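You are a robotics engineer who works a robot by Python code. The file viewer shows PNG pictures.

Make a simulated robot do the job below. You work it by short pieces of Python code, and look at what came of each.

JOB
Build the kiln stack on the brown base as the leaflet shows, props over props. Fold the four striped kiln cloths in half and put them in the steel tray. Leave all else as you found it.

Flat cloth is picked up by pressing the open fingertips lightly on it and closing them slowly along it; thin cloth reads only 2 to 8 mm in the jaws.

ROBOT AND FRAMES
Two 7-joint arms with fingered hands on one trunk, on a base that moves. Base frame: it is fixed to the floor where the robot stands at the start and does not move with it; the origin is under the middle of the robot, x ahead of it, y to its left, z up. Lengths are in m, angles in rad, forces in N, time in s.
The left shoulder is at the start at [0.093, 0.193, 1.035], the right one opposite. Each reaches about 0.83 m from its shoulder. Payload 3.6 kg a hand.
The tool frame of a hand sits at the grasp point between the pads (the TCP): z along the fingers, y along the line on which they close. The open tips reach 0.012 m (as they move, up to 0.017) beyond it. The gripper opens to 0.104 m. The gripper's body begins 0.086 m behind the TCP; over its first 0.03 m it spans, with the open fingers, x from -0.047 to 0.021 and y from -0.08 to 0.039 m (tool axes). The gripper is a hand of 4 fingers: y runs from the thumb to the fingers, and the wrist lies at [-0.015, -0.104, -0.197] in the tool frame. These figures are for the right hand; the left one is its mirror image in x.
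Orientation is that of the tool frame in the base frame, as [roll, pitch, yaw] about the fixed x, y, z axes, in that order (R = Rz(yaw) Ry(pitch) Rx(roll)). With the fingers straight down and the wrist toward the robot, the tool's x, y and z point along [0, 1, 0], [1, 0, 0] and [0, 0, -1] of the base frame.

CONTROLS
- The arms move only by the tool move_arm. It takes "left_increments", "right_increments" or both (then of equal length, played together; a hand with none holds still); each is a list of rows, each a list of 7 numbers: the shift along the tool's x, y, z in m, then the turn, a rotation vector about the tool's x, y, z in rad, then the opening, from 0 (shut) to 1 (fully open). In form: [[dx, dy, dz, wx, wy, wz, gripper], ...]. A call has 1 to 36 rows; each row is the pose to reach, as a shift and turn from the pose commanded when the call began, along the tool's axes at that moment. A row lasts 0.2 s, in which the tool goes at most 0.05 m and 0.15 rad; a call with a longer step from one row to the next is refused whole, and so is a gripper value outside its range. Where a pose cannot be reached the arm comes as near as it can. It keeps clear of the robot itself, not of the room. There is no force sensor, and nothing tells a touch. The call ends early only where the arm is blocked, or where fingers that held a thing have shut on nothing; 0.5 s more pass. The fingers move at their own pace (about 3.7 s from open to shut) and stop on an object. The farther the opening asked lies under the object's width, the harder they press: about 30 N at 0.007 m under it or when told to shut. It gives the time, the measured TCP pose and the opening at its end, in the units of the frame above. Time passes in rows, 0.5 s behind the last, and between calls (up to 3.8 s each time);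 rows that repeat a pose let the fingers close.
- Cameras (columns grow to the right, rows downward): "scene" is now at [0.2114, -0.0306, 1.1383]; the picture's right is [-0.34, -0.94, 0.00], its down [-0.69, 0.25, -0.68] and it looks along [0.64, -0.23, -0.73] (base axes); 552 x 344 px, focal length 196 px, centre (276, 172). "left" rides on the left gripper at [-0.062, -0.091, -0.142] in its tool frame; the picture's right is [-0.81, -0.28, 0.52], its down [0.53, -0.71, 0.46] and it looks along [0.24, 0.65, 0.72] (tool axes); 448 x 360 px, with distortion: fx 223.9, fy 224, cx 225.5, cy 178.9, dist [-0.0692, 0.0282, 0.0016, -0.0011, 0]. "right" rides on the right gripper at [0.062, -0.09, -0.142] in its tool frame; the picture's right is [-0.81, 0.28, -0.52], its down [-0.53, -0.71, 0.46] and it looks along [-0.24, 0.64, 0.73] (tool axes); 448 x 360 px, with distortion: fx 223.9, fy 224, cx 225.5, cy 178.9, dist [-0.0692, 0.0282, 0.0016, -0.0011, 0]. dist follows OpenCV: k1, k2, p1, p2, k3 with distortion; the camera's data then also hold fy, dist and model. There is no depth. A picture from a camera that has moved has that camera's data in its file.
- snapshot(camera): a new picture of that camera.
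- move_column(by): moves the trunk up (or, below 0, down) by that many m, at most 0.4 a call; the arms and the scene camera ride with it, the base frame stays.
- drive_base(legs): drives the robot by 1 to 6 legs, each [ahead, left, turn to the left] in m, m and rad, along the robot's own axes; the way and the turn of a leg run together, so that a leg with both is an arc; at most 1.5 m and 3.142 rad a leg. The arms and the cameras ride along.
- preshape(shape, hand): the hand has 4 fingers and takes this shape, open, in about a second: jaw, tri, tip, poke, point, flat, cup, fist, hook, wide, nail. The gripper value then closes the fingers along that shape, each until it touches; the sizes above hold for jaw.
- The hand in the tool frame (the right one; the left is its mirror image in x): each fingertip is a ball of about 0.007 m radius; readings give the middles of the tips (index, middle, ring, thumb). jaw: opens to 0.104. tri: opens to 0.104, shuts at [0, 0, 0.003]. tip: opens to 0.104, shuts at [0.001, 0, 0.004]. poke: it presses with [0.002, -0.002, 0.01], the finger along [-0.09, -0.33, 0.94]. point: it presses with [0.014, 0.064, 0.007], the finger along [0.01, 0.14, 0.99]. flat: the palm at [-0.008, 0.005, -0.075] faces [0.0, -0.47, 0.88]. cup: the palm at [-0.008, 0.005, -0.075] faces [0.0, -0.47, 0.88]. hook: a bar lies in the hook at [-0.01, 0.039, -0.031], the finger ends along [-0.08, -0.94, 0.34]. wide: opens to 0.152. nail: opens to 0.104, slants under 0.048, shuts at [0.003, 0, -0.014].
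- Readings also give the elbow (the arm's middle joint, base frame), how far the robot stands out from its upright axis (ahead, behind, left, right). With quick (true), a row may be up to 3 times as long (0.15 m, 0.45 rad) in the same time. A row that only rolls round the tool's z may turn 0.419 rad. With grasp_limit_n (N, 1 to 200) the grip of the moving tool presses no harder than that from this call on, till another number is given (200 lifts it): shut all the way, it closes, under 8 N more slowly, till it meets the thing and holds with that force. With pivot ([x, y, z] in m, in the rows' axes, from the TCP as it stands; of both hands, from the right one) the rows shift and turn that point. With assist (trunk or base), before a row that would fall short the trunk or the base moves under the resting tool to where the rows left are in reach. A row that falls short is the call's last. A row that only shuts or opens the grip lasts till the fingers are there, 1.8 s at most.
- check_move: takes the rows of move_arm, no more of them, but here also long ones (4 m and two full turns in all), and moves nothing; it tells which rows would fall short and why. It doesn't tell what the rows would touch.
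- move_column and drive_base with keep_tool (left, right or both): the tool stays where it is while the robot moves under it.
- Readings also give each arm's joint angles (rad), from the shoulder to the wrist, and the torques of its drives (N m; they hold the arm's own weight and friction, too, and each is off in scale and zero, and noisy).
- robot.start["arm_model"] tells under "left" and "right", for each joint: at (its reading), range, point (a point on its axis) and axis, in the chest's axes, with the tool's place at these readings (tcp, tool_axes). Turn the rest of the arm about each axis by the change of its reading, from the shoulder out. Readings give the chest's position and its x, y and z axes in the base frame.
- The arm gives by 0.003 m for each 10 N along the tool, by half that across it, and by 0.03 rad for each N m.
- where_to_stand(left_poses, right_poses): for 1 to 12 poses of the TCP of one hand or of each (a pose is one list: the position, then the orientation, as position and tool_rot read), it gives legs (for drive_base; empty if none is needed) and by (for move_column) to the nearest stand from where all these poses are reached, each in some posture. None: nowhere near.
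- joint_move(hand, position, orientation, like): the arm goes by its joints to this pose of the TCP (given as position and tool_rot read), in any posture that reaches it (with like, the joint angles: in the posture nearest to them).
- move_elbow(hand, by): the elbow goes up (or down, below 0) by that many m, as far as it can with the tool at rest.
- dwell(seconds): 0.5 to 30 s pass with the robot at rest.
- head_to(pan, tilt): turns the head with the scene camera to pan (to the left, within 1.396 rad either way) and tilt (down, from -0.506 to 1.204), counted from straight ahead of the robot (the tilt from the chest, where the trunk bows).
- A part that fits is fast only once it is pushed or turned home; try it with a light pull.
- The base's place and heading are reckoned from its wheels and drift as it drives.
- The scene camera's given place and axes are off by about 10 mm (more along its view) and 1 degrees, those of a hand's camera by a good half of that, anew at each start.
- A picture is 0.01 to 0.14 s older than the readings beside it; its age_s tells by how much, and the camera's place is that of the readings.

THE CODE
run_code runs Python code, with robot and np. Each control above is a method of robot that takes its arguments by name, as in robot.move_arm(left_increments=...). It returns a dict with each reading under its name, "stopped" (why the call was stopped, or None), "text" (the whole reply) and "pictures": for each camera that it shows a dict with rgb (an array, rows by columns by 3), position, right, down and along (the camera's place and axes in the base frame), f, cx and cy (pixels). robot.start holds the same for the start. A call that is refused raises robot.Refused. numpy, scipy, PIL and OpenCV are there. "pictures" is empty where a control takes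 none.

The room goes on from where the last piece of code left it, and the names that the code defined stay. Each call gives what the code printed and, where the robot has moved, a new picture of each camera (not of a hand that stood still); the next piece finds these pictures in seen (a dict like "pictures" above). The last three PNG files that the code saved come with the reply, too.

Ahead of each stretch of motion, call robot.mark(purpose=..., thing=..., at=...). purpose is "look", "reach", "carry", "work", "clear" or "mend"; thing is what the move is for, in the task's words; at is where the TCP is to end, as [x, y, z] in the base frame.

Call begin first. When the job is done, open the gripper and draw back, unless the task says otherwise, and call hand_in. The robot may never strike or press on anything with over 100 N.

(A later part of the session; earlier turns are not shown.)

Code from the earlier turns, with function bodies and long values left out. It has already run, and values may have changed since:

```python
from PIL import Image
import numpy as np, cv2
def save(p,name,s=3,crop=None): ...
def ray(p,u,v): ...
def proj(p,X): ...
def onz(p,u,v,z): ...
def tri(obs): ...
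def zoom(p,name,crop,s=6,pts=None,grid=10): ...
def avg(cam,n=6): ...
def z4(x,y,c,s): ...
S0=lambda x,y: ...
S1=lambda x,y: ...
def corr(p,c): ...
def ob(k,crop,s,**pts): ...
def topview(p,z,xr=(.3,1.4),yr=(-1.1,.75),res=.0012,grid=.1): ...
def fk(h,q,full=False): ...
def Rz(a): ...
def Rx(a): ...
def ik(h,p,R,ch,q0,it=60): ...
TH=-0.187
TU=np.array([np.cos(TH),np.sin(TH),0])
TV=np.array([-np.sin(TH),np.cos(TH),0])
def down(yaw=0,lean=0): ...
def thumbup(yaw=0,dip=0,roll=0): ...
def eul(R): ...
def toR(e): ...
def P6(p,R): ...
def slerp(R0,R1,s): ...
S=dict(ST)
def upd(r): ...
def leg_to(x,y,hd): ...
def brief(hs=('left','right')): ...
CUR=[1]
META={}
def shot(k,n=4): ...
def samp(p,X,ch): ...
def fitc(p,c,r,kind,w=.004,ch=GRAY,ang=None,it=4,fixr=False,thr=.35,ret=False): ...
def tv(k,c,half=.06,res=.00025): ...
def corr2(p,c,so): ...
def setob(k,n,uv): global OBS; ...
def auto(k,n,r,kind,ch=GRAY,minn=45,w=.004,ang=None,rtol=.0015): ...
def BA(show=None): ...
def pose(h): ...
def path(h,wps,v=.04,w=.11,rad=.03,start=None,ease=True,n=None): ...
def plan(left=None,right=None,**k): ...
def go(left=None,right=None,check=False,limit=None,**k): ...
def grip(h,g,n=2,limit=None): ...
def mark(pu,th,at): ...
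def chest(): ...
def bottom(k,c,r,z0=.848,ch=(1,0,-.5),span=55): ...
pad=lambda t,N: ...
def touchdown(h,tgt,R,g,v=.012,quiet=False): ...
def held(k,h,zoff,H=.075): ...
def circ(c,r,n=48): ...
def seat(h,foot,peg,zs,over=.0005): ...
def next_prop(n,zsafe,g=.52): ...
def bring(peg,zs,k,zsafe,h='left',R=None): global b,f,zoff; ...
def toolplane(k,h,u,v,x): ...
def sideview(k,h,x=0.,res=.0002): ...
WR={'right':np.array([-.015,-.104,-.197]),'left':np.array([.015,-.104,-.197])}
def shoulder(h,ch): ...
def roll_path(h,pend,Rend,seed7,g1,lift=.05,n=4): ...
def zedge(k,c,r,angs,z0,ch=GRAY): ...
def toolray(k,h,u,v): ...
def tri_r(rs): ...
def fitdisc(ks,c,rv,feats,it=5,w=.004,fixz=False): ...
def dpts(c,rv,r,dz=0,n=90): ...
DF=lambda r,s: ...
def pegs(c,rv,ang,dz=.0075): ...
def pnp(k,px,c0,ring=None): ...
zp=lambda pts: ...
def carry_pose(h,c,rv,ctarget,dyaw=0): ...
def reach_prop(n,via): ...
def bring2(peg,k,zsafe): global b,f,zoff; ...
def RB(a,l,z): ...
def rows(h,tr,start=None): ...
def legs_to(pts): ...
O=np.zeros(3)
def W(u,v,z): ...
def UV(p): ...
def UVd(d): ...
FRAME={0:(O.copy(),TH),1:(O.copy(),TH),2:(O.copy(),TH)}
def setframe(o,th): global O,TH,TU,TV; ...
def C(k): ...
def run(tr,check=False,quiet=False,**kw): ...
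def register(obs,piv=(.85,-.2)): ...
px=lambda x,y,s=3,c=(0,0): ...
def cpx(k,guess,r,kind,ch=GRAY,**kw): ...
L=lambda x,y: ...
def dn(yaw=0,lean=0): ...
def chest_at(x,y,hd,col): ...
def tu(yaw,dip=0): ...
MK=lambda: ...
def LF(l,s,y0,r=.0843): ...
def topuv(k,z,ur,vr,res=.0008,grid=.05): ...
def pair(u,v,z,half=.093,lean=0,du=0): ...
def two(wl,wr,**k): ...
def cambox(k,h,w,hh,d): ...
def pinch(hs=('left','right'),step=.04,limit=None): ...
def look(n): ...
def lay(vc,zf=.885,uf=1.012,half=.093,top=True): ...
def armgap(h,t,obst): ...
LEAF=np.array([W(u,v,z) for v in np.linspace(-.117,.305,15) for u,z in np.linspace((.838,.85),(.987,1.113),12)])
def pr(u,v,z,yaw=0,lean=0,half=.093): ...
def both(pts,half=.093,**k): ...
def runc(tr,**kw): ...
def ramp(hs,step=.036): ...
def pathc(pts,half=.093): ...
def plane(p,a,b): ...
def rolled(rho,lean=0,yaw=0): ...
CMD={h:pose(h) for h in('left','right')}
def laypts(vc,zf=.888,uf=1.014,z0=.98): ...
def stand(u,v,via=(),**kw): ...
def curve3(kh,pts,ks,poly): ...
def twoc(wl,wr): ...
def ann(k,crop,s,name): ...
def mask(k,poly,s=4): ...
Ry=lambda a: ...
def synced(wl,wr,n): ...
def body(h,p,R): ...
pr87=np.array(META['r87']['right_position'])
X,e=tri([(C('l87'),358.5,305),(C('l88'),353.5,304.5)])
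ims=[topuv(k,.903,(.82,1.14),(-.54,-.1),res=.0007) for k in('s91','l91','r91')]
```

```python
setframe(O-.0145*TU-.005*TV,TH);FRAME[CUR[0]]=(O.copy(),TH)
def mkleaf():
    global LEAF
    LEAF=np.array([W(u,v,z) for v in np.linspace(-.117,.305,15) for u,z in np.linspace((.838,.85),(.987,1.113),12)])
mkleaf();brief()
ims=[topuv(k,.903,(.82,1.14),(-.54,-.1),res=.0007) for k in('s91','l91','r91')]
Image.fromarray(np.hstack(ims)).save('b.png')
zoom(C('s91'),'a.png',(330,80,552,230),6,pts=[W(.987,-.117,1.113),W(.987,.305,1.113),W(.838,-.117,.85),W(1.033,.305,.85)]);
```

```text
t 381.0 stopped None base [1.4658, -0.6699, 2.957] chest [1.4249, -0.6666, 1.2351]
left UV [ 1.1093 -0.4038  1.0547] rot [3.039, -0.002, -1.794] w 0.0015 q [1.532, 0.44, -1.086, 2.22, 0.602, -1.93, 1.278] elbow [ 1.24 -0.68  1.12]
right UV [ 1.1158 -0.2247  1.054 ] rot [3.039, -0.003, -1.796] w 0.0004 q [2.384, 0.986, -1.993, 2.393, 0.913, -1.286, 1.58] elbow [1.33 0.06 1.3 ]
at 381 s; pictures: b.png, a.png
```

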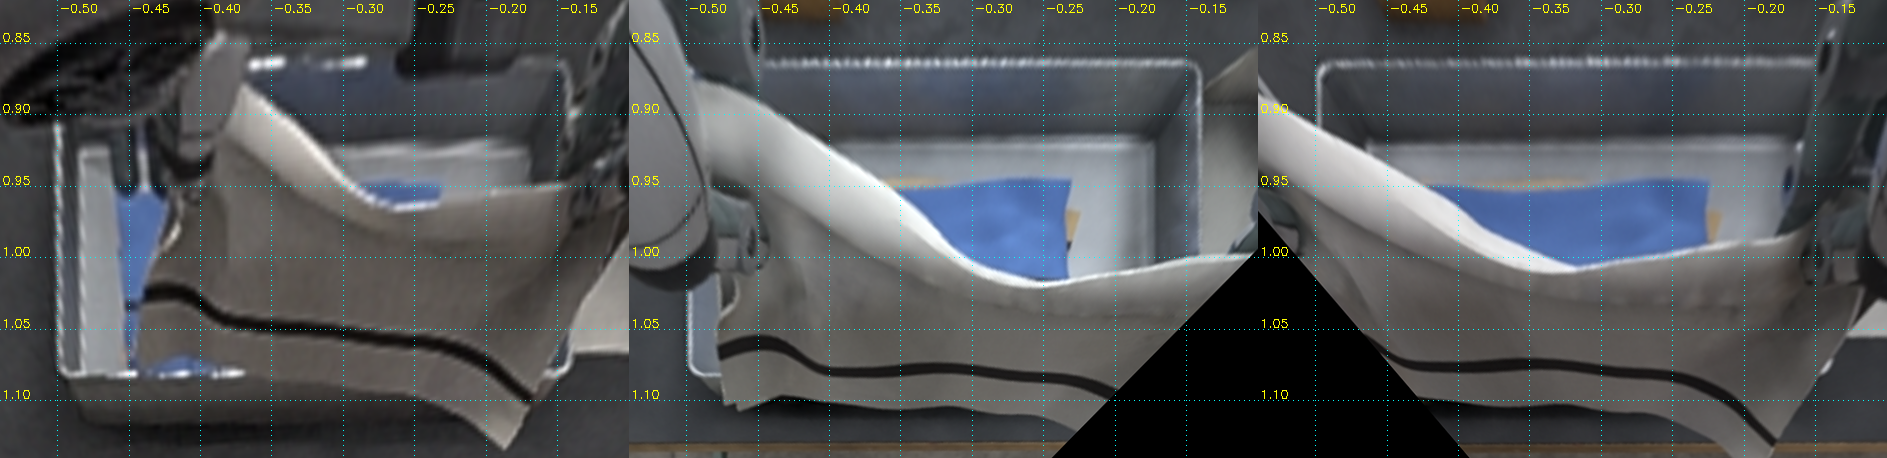

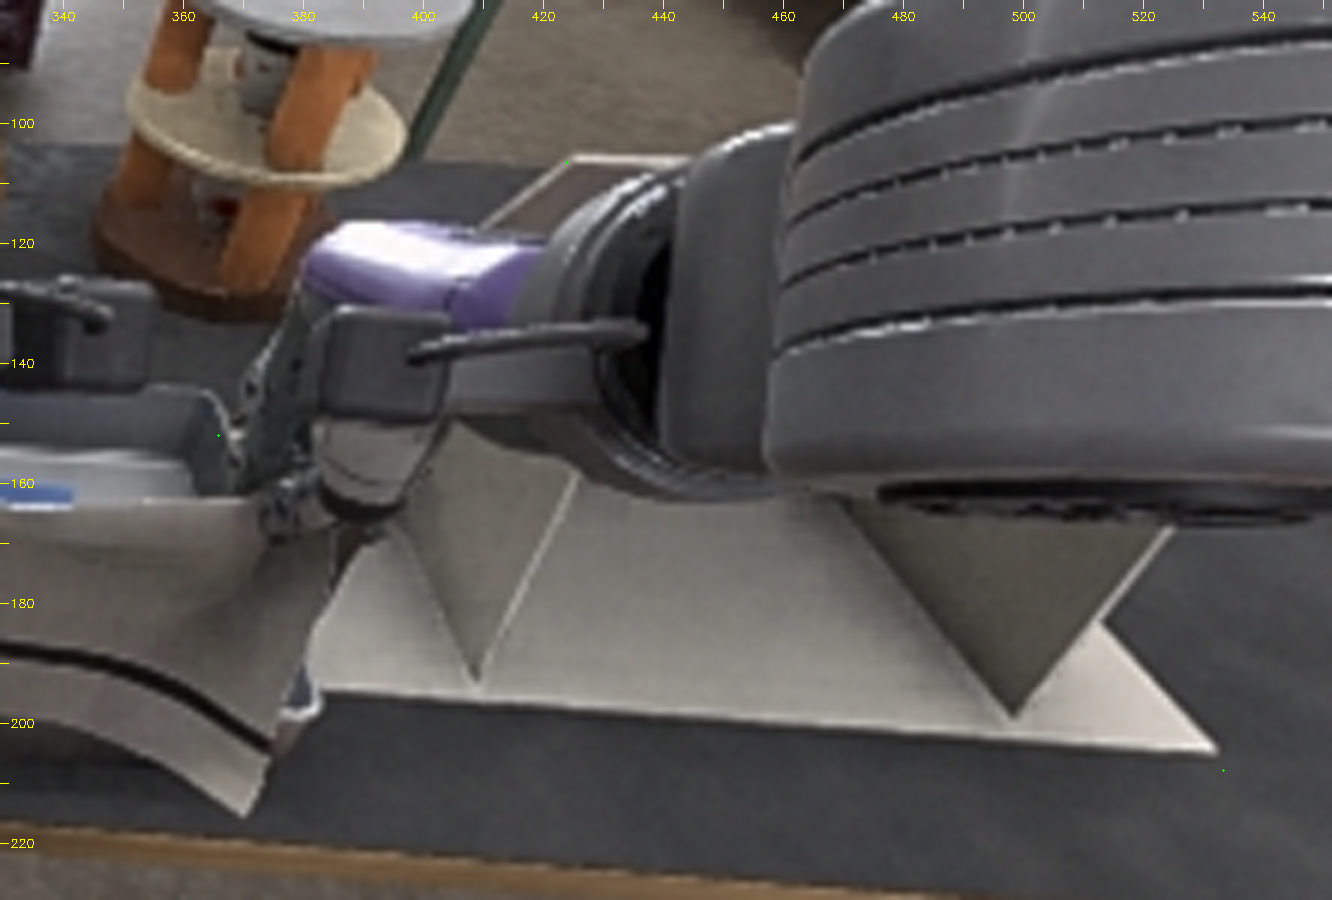

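```python
L=[(1.035,-.436,1.02,.05),(1.015,-.438,.952,-.03),(.982,-.438,.926,-.18),(.955,-.438,.897,-.3)]
Rr_=[(1.022,-.251,1.045,.05),(1.003,-.251,.987,0),(.961,-.251,.947,-.08),(.934,-.251,.897,-.15)]
wl=[(W(u,v,z),dn(.04,le),0,.018) for u,v,z,le in L];wr=[(W(u,v,z),dn(.04,le),0,.018) for u,v,z,le in Rr_]
tr=synced(wl,wr,22)
print([round(np.linalg.norm(a[0]-b[0]),3) for a,b in zip(tr['left'],tr['right'])][::2])
for a,b in list(zip(tr['left'],tr['right']))[::3]:
    (A1,r1),(B1,r2)=body('left',*a[:2]),body('right',*b[:2]);print((np.linalg.norm(A1[:,None]-B1[None],axis=2)-r1[:,None]-r2[None]).min().round(3),end=' ')
print([x[0] for x in armgap('right',tr['right'],LEAF)[::3]])
if run(tr,check=True):
    mark('carry','white kiln cloth',tr['right'][-1][0])
    runc(tr);brief()
    look(92)
    ims=[topuv(k,.87,(.84,1.1),(-.52,-.13),res=.0006) for k in('s92','l92','r92')]
    Image.fromarray(np.hstack(ims)).save('b.png')
    zoom(C('s92'),'a.png',(240,125,390,215),9);
```

```text
[np.float64(0.18), np.float64(0.181), np.float64(0.183), np.float64(0.186), np.float64(0.189), np.float64(0.191), np.float64(0.19), np.float64(0.189), np.float64(0.189), np.float64(0.188), np.float64(0.188)]
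0.02 0.022 0.029 0.034 0.031 0.028 0.028 0.029 [np.float64(0.174), np.float64(0.163), np.float64(0.147), np.float64(0.145), np.float64(0.134), np.float64(0.122), np.float64(0.11), np.float64(0.106)]
every row is in reach
t 386.0 None
left [ 0.9554 -0.4375  0.8965] err mm [ 0.4  0.5 -0.5] w 0.0015 [[-0.007, 0.0143, 0.0048], [0.0103, 0.005, 0.002], [0.0285, 0.003, 0.0011], [-0.0032, 0.0031, -0.0011]]
right [ 0.9342 -0.2511  0.8968] err mm [ 0.2 -0.1 -0.2] w 0.0004 [[0.0069, 0.0084, 0.0039], [-0.0109, 0.0093, 0.0048], [-0.0284, 0.0014, -0.0006], [-0.0021, 0.0021, -0.0013]]
t 386.0 stopped None base [1.4658, -0.6698, 2.957] chest [1.4248, -0.6658, 1.2351]
left UV [ 0.9554 -0.4375  0.8965] rot [-2.845, 0.002, -1.72] w 0.0015 q [1.525, 0.25, -1.127, 1.103, 0.803, -1.4, 0.789] elbow [ 1.23 -0.63  1.11]
right UV [ 0.9342 -0.2511  0.8968] rot [-2.992, 0.0, -1.716] w 0.0004 q [1.972, 0.463, -2.011, 1.243, 1.295, -0.819, 0.942] elbow [ 1.22 -0.07  1.22]
at 386 s; pictures: scene, right, left, c.png, b.png, a.png
```

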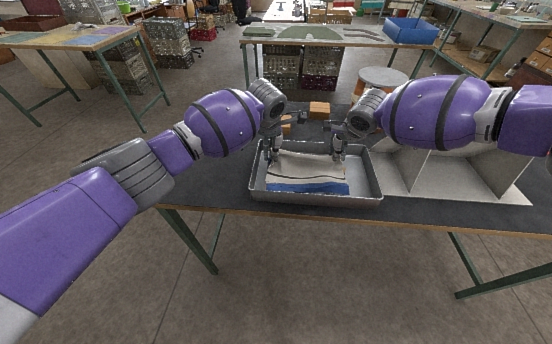

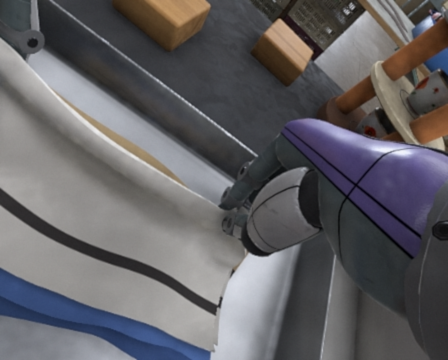

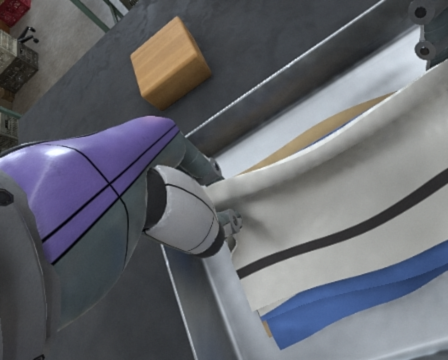

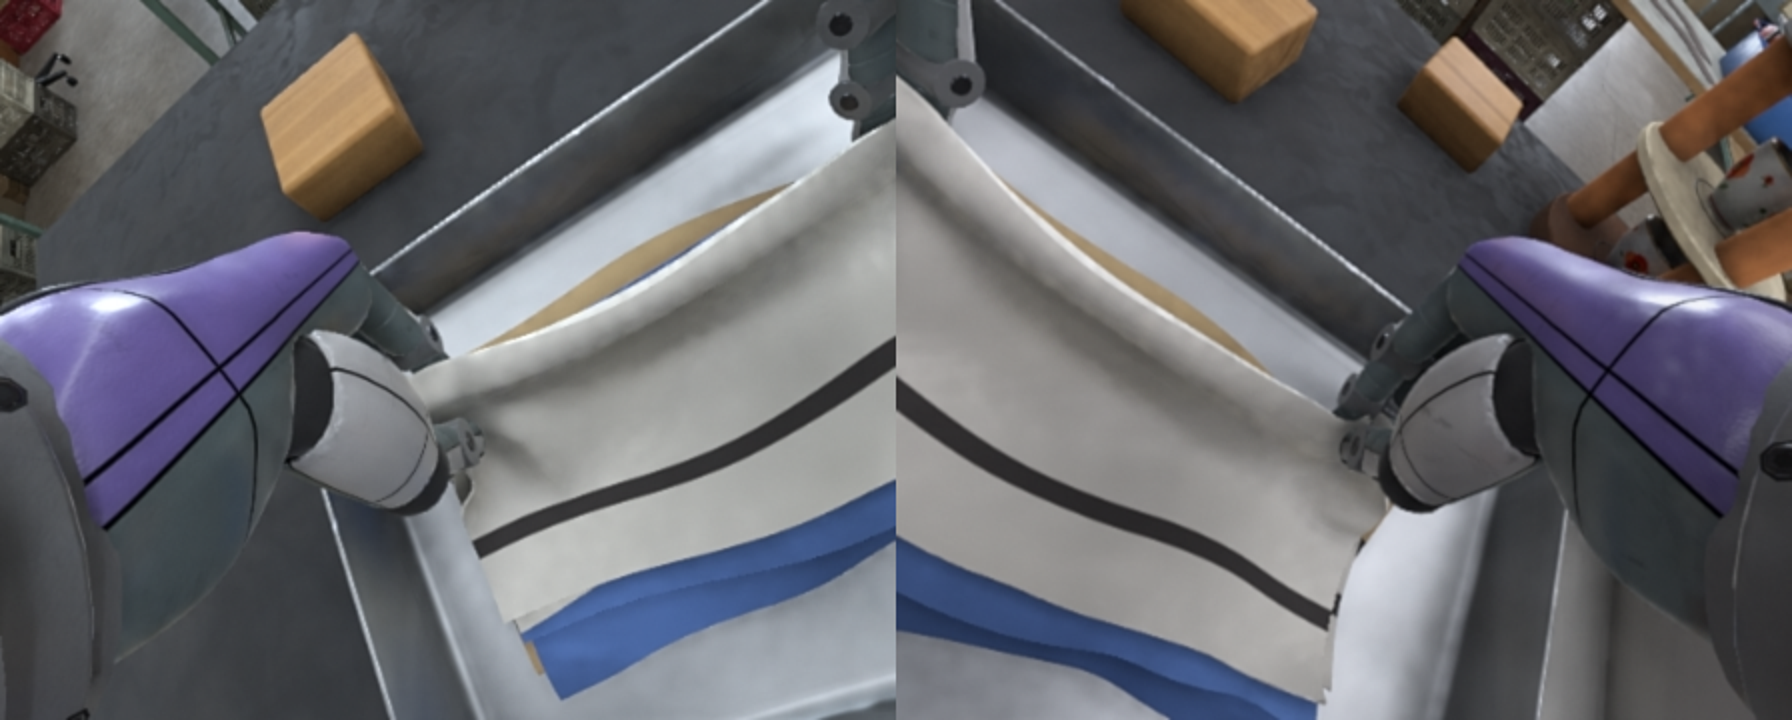

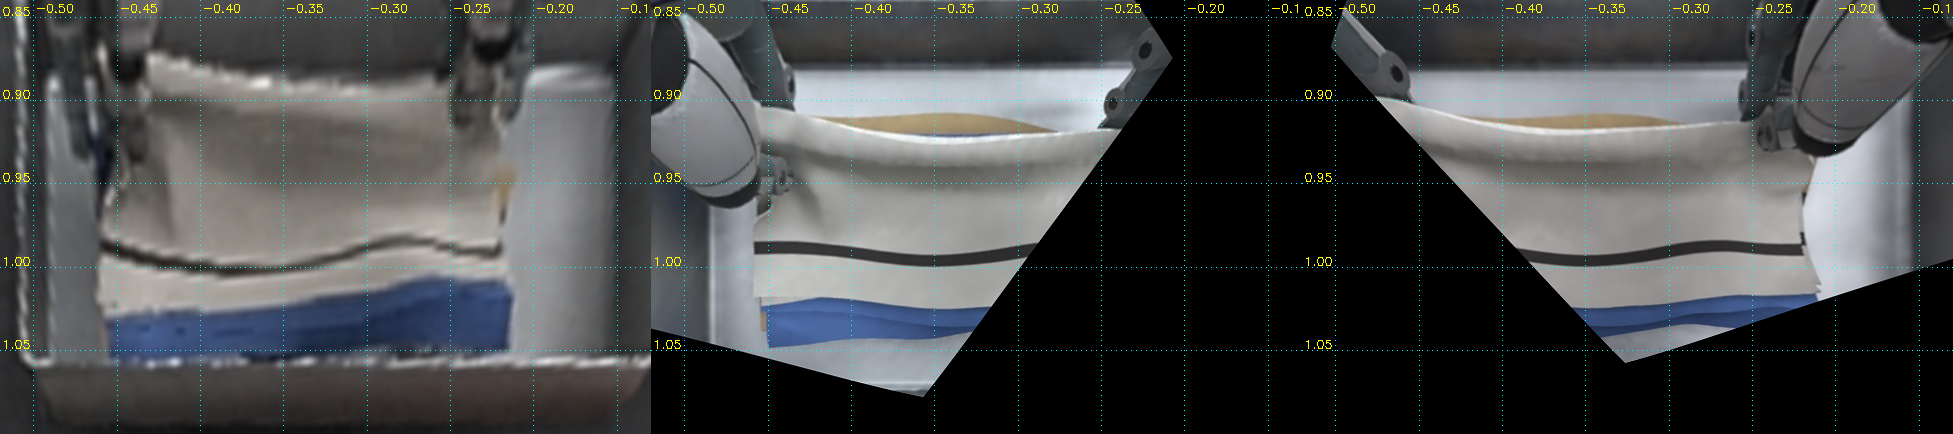

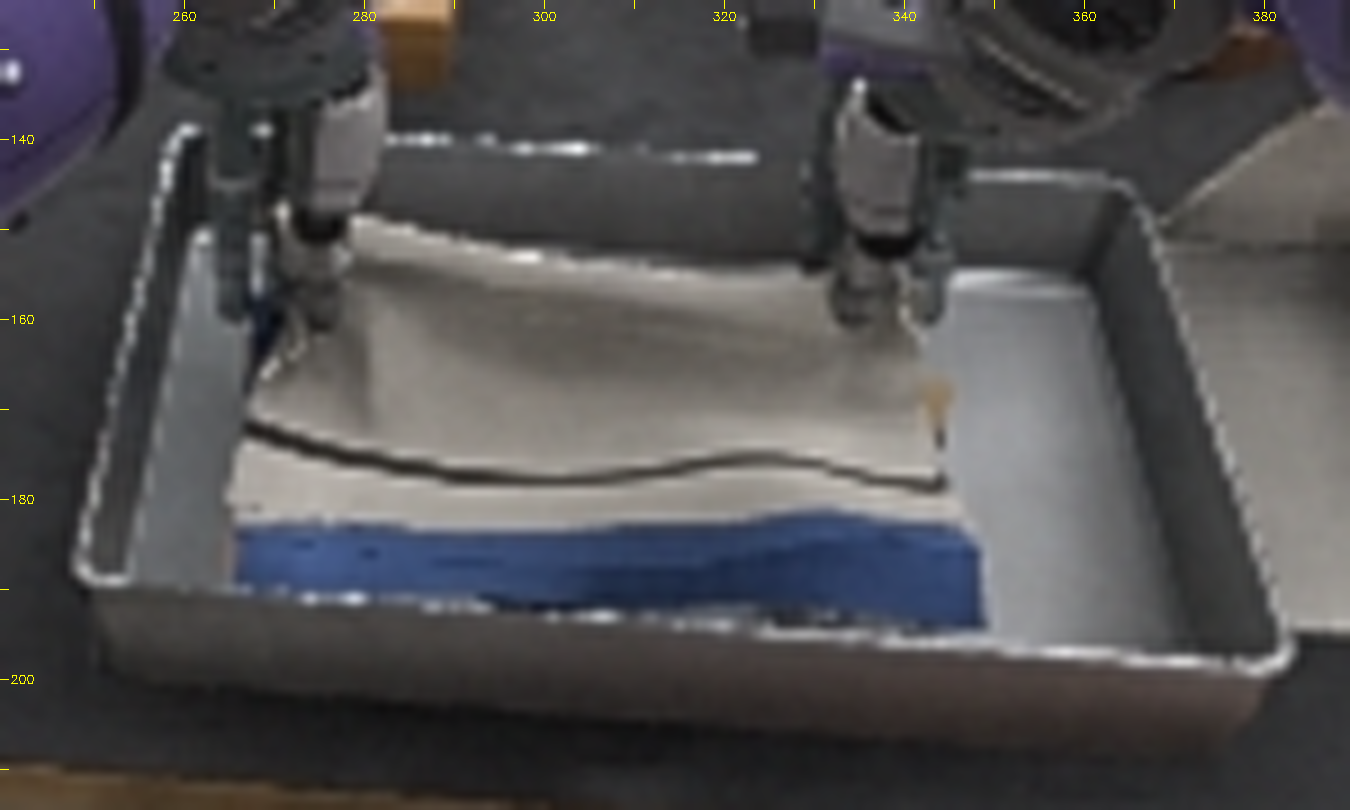

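```python
mark('clear','white kiln cloth',W(.95,-.25,.97))
grip(['left','right'],.33,n=1)
wl=[(W(.937,-.438,.912),dn(.04,-.25),.38,.012),(W(.935,-.44,.945),dn(.02,-.12),.42,.02),(W(.965,-.442,.975),dn(0,0),.44,.025)]
wr=[(W(.927,-.251,.912),dn(.04,-.12),.38,.012),(W(.935,-.25,.945),dn(.02,-.05),.42,.02),(W(.965,-.248,.975),dn(0,0),.44,.025)]
runc(twoc(wl,wr))
look(93)
ims=[topuv(k,.872,(.84,1.1),(-.52,-.13),res=.0006) for k in('s93','l93','r93')]
Image.fromarray(np.hstack(ims)).save('b.png')
zoom(C('s93'),'a.png',(240,125,390,215),9);
```

```text
left w 0.0363 tips [[-0.0059, 0.0244, 0.0041], [0.0112, 0.0252, 0.004], [0.0283, 0.0235, 0.0005], [0.0001, -0.0262, 0.0031]] None
right w 0.0363 tips [[0.0059, 0.0251, 0.004], [-0.0106, 0.0255, 0.0037], [-0.028, 0.0241, 0.0011], [0.0, -0.0257, 0.0028]] None
t 389.3 None
left [ 0.9655 -0.4419  0.9752] err mm [0.5 0.1 0.2] w 0.0444 [[-0.0066, 0.0287, 0.0039], [0.0118, 0.0302, 0.0038], [0.0279, 0.0299, -0.0002], [0.0, -0.0299, 0.0026]]
right [ 0.9651 -0.2478  0.9753] err mm [0.1 0.2 0.3] w 0.0455 [[0.0058, 0.0302, 0.004], [-0.0106, 0.0299, 0.0037], [-0.0281, 0.0297, 0.0002], [-0.0004, -0.0301, 0.0025]]
at 389 s; pictures: scene, right, left, c.png, b.png, a.png
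```

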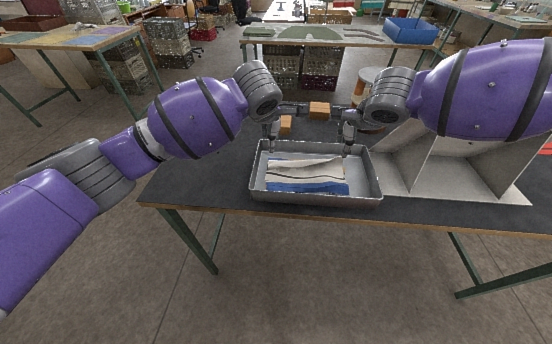

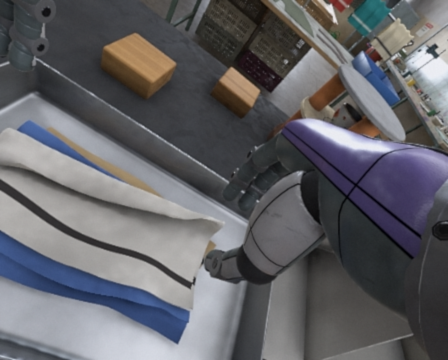

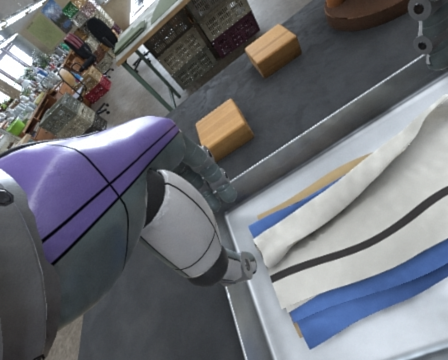

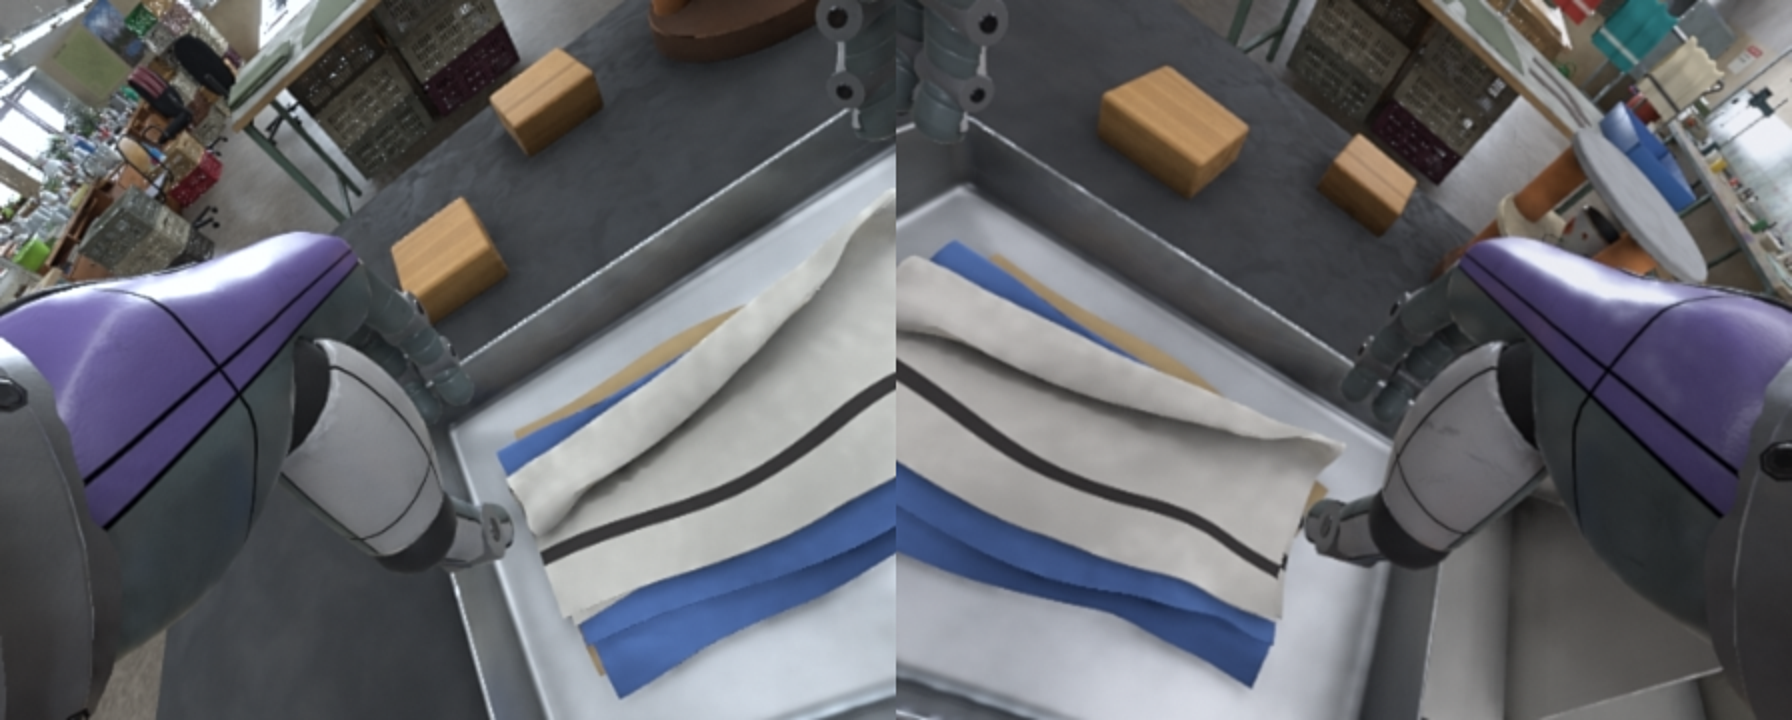

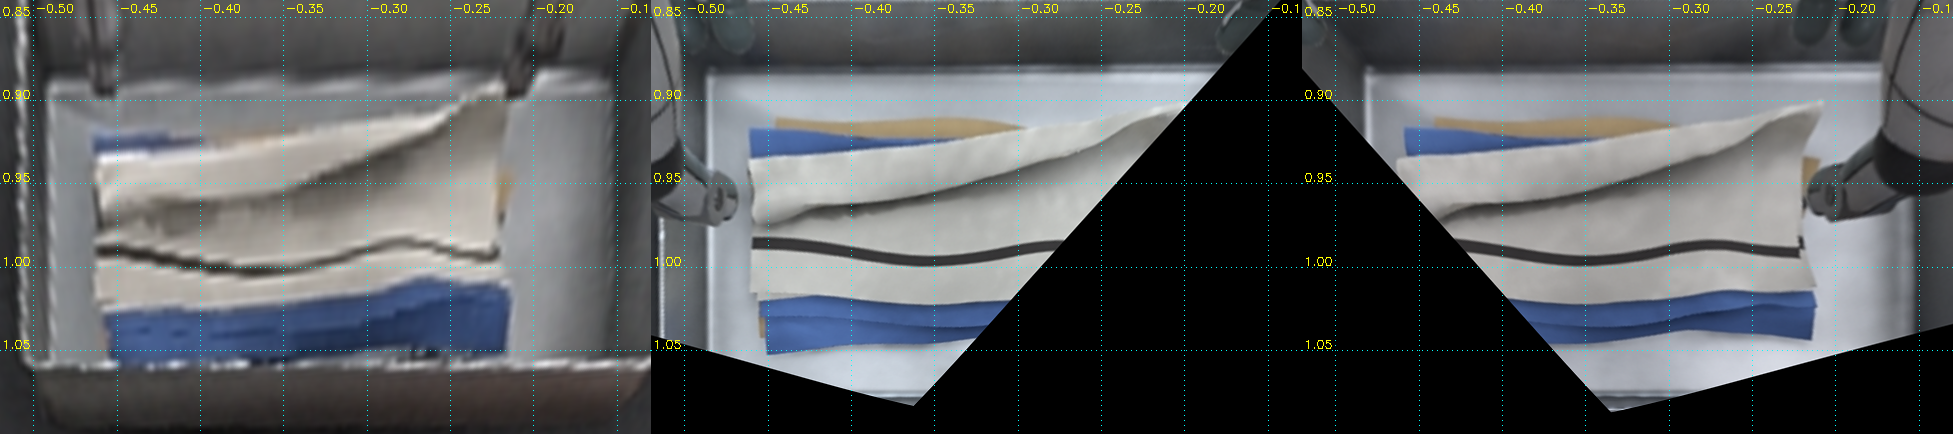

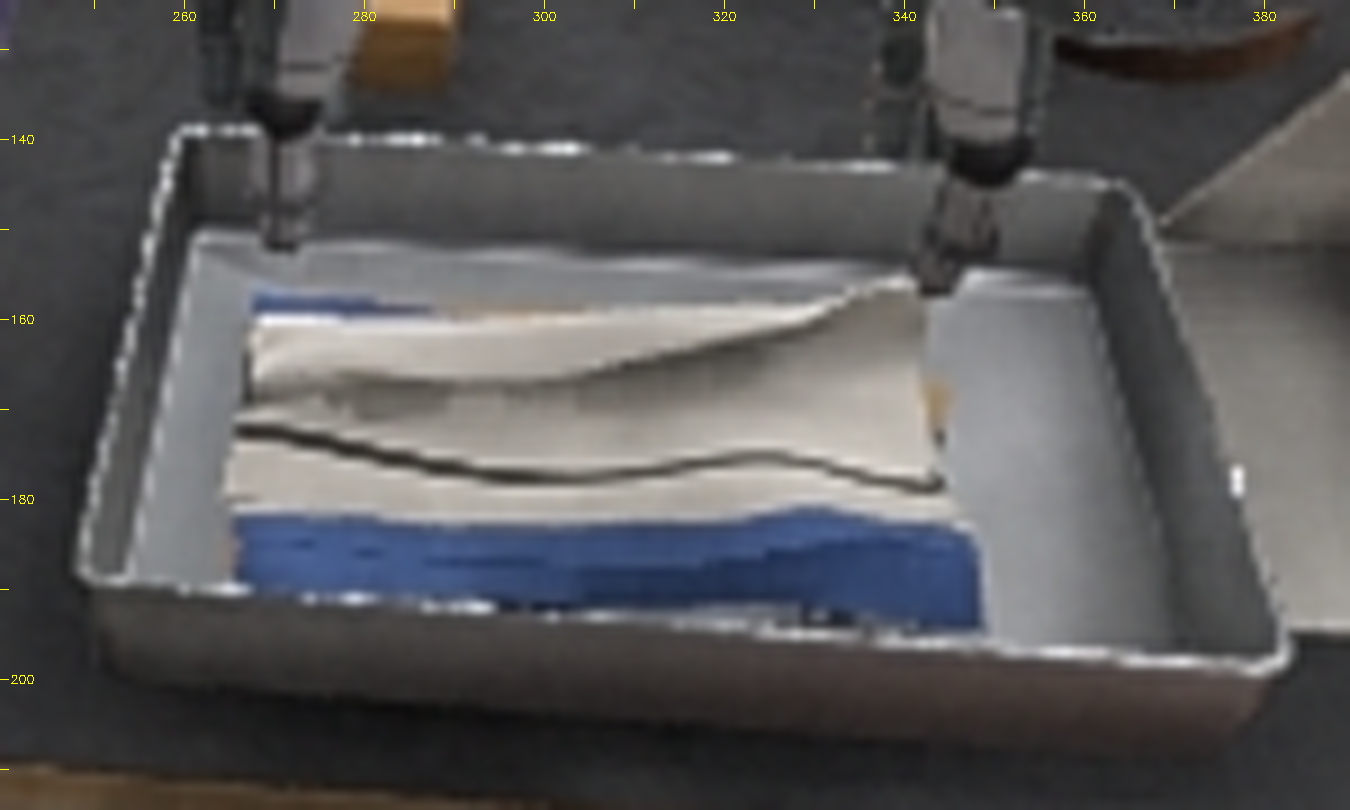

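```python
G=.7;TT=np.array([0,-.0443,.003])
def bythumb(u,v,z,le=.5): R=dn(0,le);return (W(u,v,z)-R@TT,R,G)
Ls=[(1.0,.915,.035),(.994,.8785,.014),(.972,.879,.011),(.951,.887,.011),(.926,.892,.011),(.906,.887,.011),(.915,.93,.02)]
Rs=[(.975,.92,.035),(.966,.89,.014),(.952,.886,.011),(.937,.887,.011),(.92,.889,.011),(.902,.887,.011),(.915,.93,.02)]
wl=[bythumb(u,-.428,z)+(sp,) for u,z,sp in Ls];wr=[bythumb(u,-.25,z)+(sp,) for u,z,sp in Rs]
tr=twoc(wl,wr);print(len(tr['left']))
print('thumb L',[UV(p+R@TT)[[0,2]].round(3).tolist() for p,R,g in tr['left']])
print([x[0] for x in armgap('right',tr['right'],LEAF)[::3]])
for a,b in list(zip(tr['left'],tr['right']))[::3]:
    (A1,r1),(B1,r2)=body('left',*a[:2]),body('right',*b[:2]);print((np.linalg.norm(A1[:,None]-B1[None],axis=2)-r1[:,None]-r2[None]).min().round(3),end=' ')
if run(tr,check=True):
    mark('mend','white kiln cloth',tr['right'][-1][0])
    runc(tr)
    look(94)
    ims=[topuv(k,.872,(.84,1.1),(-.52,-.13),res=.0006) for k in('s94','l94','r94')]
    Image.fromarray(np.hstack(ims)).save('b.png')
    zoom(C('s94'),'a.png',(240,125,390,215),9);
```

```text
20
thumb L [[1.009, 0.968], [1.008, 0.959], [1.006, 0.946], [1.004, 0.934], [1.002, 0.922], [0.999, 0.91], [0.997, 0.896], [0.994, 0.885], [0.987, 0.879], [0.976, 0.879], [0.966, 0.881], [0.956, 0.885], [0.946, 0.888], [0.935, 0.89], [0.925, 0.891], [0.915, 0.889], [0.909, 0.895], [0.911, 0.91], [0.914, 0.924], [0.915, 0.93]]
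[np.float64(0.132), np.float64(0.14), np.float64(0.14), np.float64(0.14), np.float64(0.134), np.float64(0.131), np.float64(0.129)]
0.033 0.029 0.026 0.022 0.02 0.019 0.018 every row is in reach
t 393.8 None
left [ 0.8779 -0.4282  0.9537] err mm [ 0.3 -0.2 -0.2] w 0.0725 [[-0.0063, 0.0435, 0.0038], [0.0116, 0.0436, 0.0039], [0.0282, 0.0446, 0.0001], [-0.0001, -0.044, 0.0033]]
right [ 0.8778 -0.2496  0.9536] err mm [ 0.2  0.4 -0.3] w 0.0699 [[0.0062, 0.0423, 0.0047], [-0.0111, 0.0433, 0.0043], [-0.0282, 0.0435, -0.001], [0.0004, -0.0446, 0.0032]]
at 394 s; pictures: scene, right, left, c.png, b.png, a.png
```

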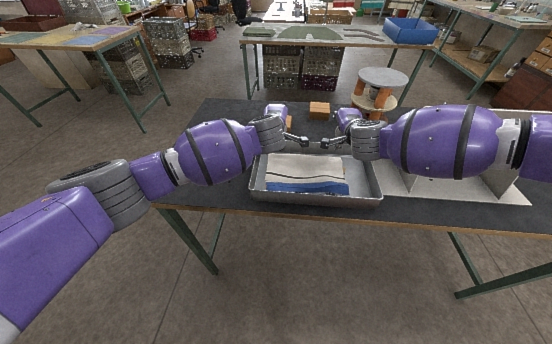

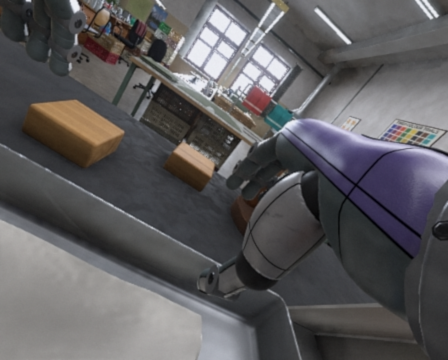

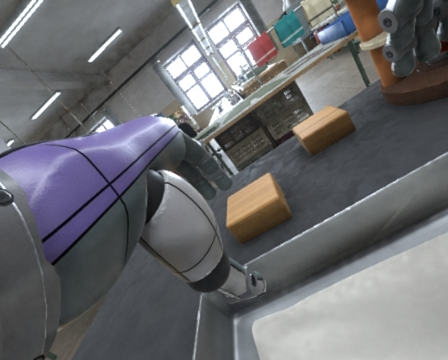

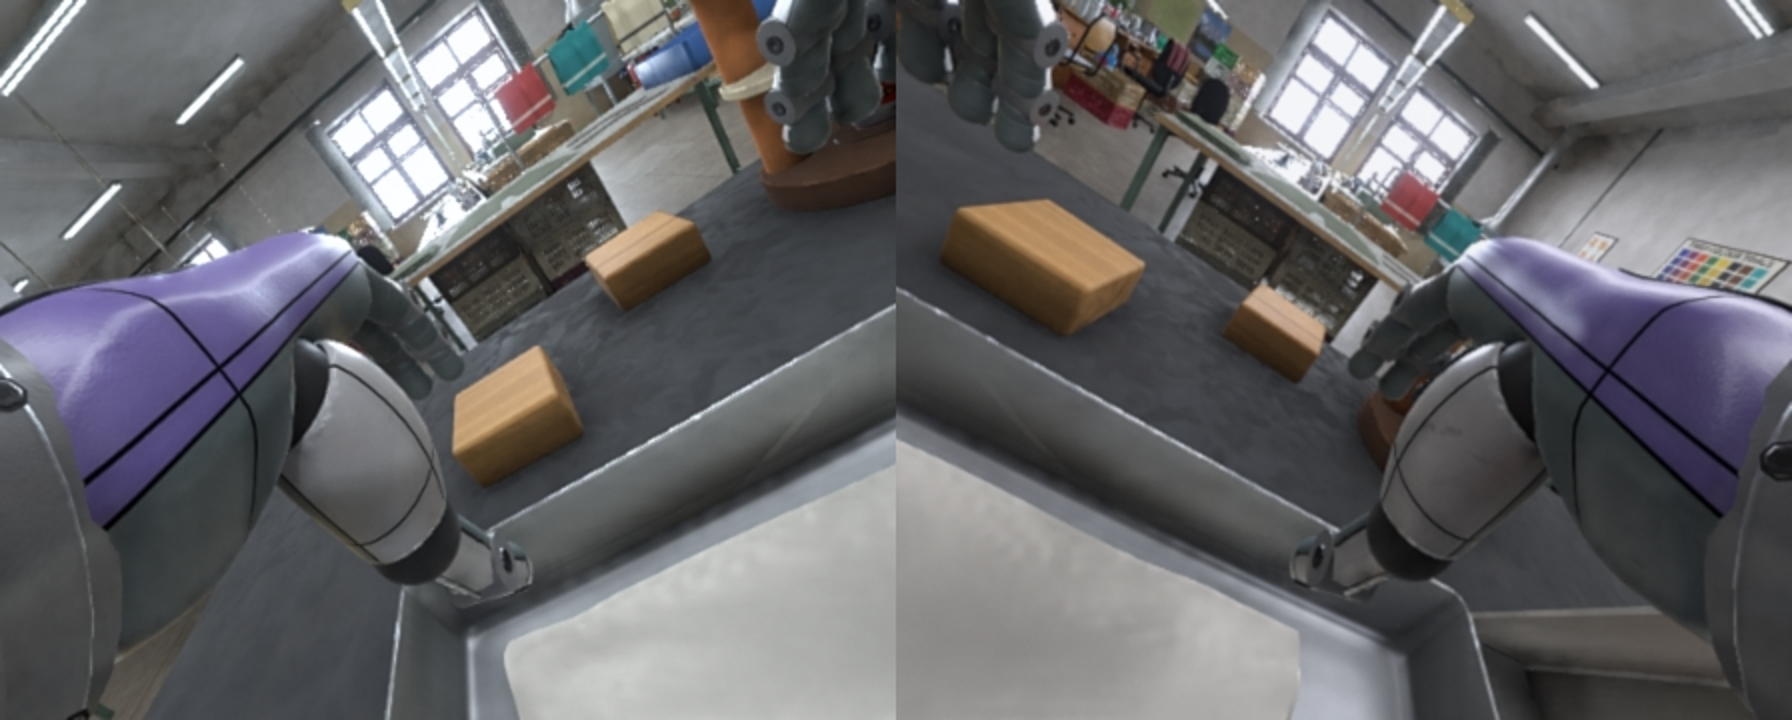

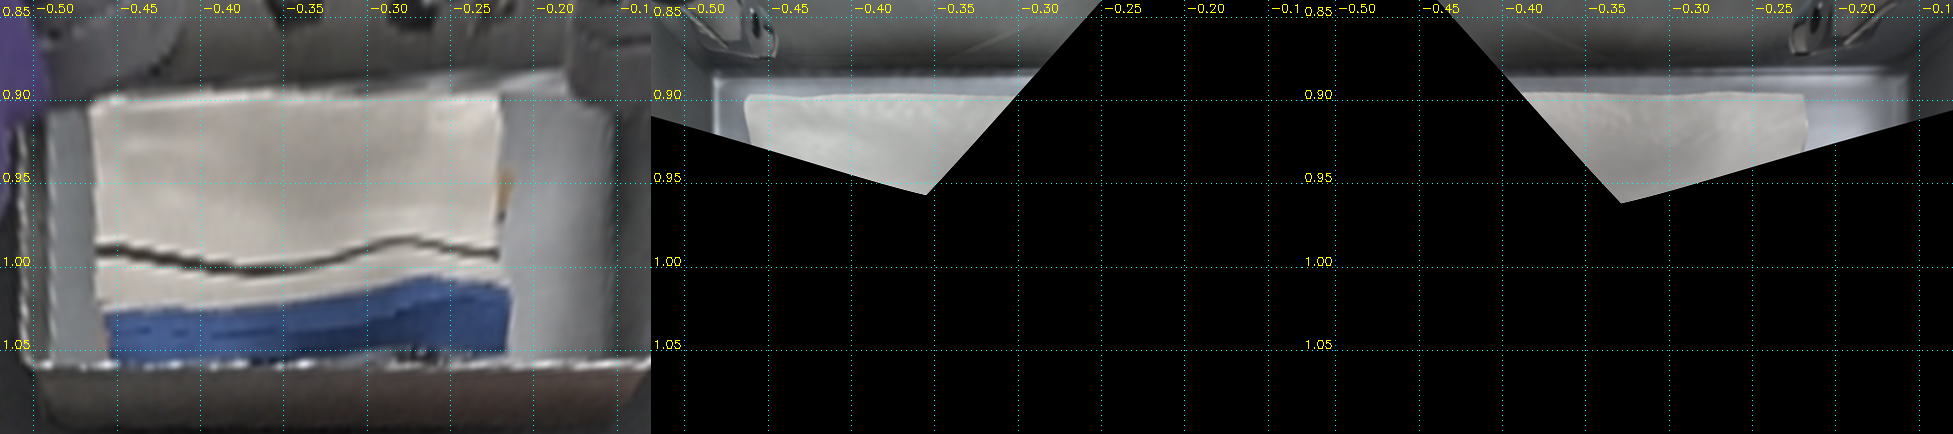

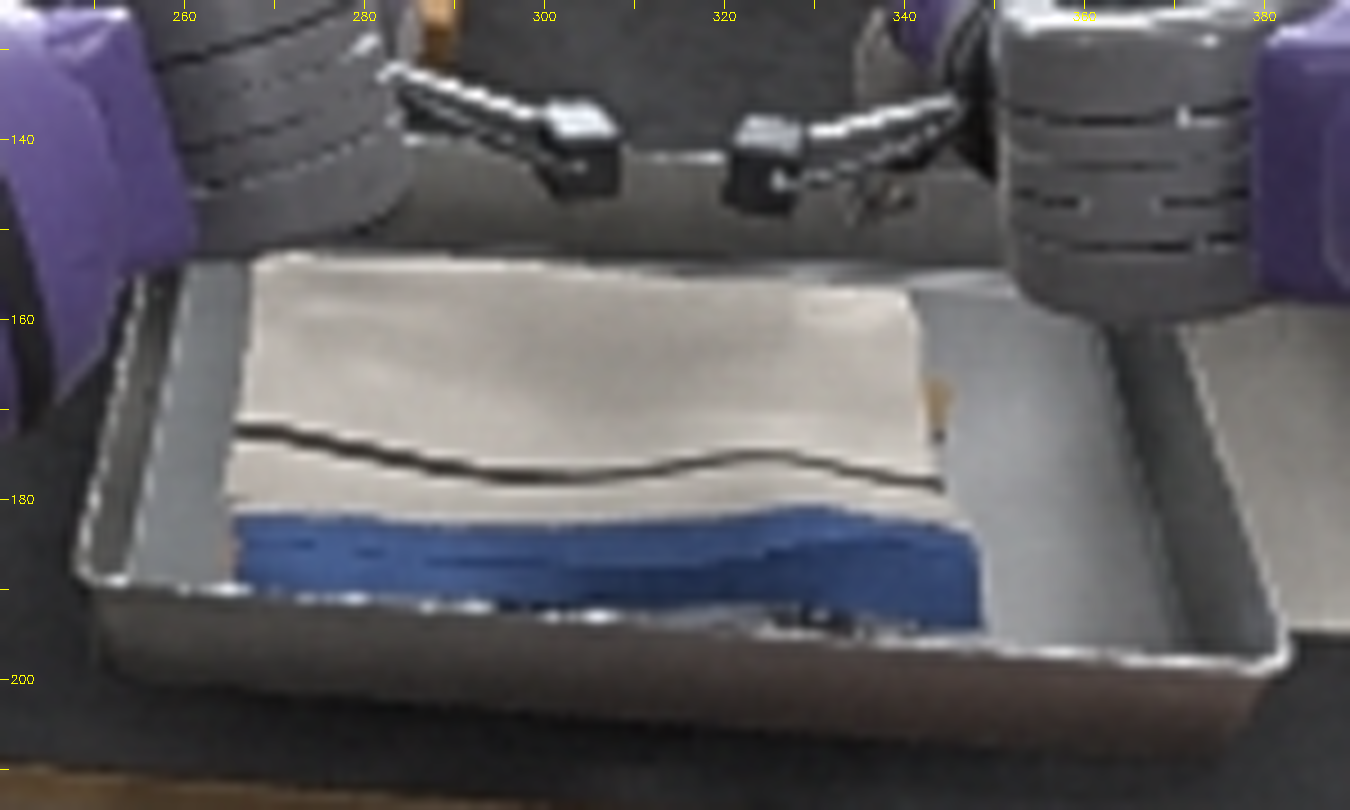

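```python
B=(1.03,.945);PH=.78
cp,cR=chest();x,y,hd=S['robot x, y, heading'];dR=Rz(TH+np.pi+PH-hd);ch2=(W(*B,0)+dR@(cp-np.array([x,y,0])),dR@cR)
for u,v,z in[(.65,.507,.86),(.67,.53,1.04),(.75,.62,1.05)]:
    for h,(p,R) in zip(('left','right'),pr(u,v,z,0,0)):
        q,e,el=ik(h,p,R,ch2,[1.3,.4,-1.1,1.5,.5,-1.3,.9],200);w=p+R@WR[h];seg=np.vstack([np.linspace(p,w,8),np.linspace(w,el,8)])
        print(h,round(e,4),q.round(2),UV(el).round(2),np.linalg.norm(seg[:,None]-LEAF[None],axis=2).min().round(3))
tr=pathc([(.95,-.35,.975,0,.3,.62,.04),(1.14,-.378,.975,0,0,.6,.04)],half=.105)
if run(tr,check=True):
    mark('reach','red kiln cloth',W(.65,.6,.86))
    runc(tr)
    look(95)
    Image.fromarray(np.hstack([topuv(k,.872,(.84,1.1),(-.52,-.13),res=.0006) for k in('s95','l95','r95')])).save('b.png')
    r=upd(robot.drive_base(legs=legs_to([(1.585,.78,np.pi),(1.28,1.0,np.pi+.4),(*B,np.pi+PH)])))
    CUR[0]=max(FRAME)+1;FRAME[CUR[0]]=(O.copy(),TH)
    for h in('left','right'): CMD[h]=pose(h)
    x,y,h=S['robot x, y, heading'];print('base UV',UV([x,y,0]).round(3),'hd',round((h-TH)%(2*np.pi)-np.pi,4),r['stopped'])
    brief()
    look(96)
    Image.fromarray(np.hstack([topuv(k,.851,(.45,1.15),(.25,.72),res=.0009) for k in('s96','l96','r96')])).save('a.png')
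```

```text
left 0.0 [ 1.43  0.47 -1.12  1.06  1.28 -0.88 -0.35] [1.02 0.5  1.09] 0.16
right 0.0 [ 1.65  0.21 -1.73  1.56  0.74 -1.73  2.2 ] [0.62 0.86 1.13] 0.345
left 0.0 [ 1.62  0.6  -0.98  1.44  1.27 -1.26 -0.07] [1.05 0.47 1.15] 0.165
right 0.0 [ 2.3   0.23 -1.91  1.85  1.36 -1.69  2.34] [0.61 0.86 1.32] 0.398
left 0.0001 [ 1.5   0.81 -0.92  2.02  1.22 -1.34  0.28] [1.12 0.46 1.14] 0.19
right 0.0001 [ 2.48  0.19 -1.92  2.25  1.58 -1.67  2.73] [0.64 0.87 1.37] 0.444
every row is in reach
t 396.0 None
left [ 1.1403 -0.4829  0.975 ] err mm [0.3 0.1 0. ] w 0.064 [[-0.0057, 0.0381, 0.004], [0.0115, 0.0386, 0.004], [0.0279, 0.0401, 0.0001], [-0.0003, -0.0406, 0.0026]]
right [ 1.1403 -0.2723  0.9754] err mm [0.3 0.7 0.4] w 0.0614 [[0.0063, 0.0376, 0.0044], [-0.0105, 0.0392, 0.0039], [-0.028, 0.0386, 0.0002], [0.0003, -0.0385, 0.0029]]
base UV [1.024 0.957 0.   ] hd 0.7689 None
t 411.0 stopped None base [1.179, 0.7447, -2.563] chest [1.1473, 0.7242, 1.236]
left UV [0.7832 0.5861 0.9748] rot [3.138, 0.002, -0.998] w 0.0644 q [1.365, 0.77, -1.15, 2.353, 0.606, -1.714, 1.307] elbow [1.1  0.49 1.1 ]
right UV [0.6376 0.7378 0.975 ] rot [-3.14, 0.002, -0.997] w 0.0614 q [2.182, 0.787, -2.037, 2.358, 0.791, -1.302, 1.756] elbow [0.54 1.04 1.27]
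at 411 s; pictures: scene, right, left, b.png, c.png, a.png
```

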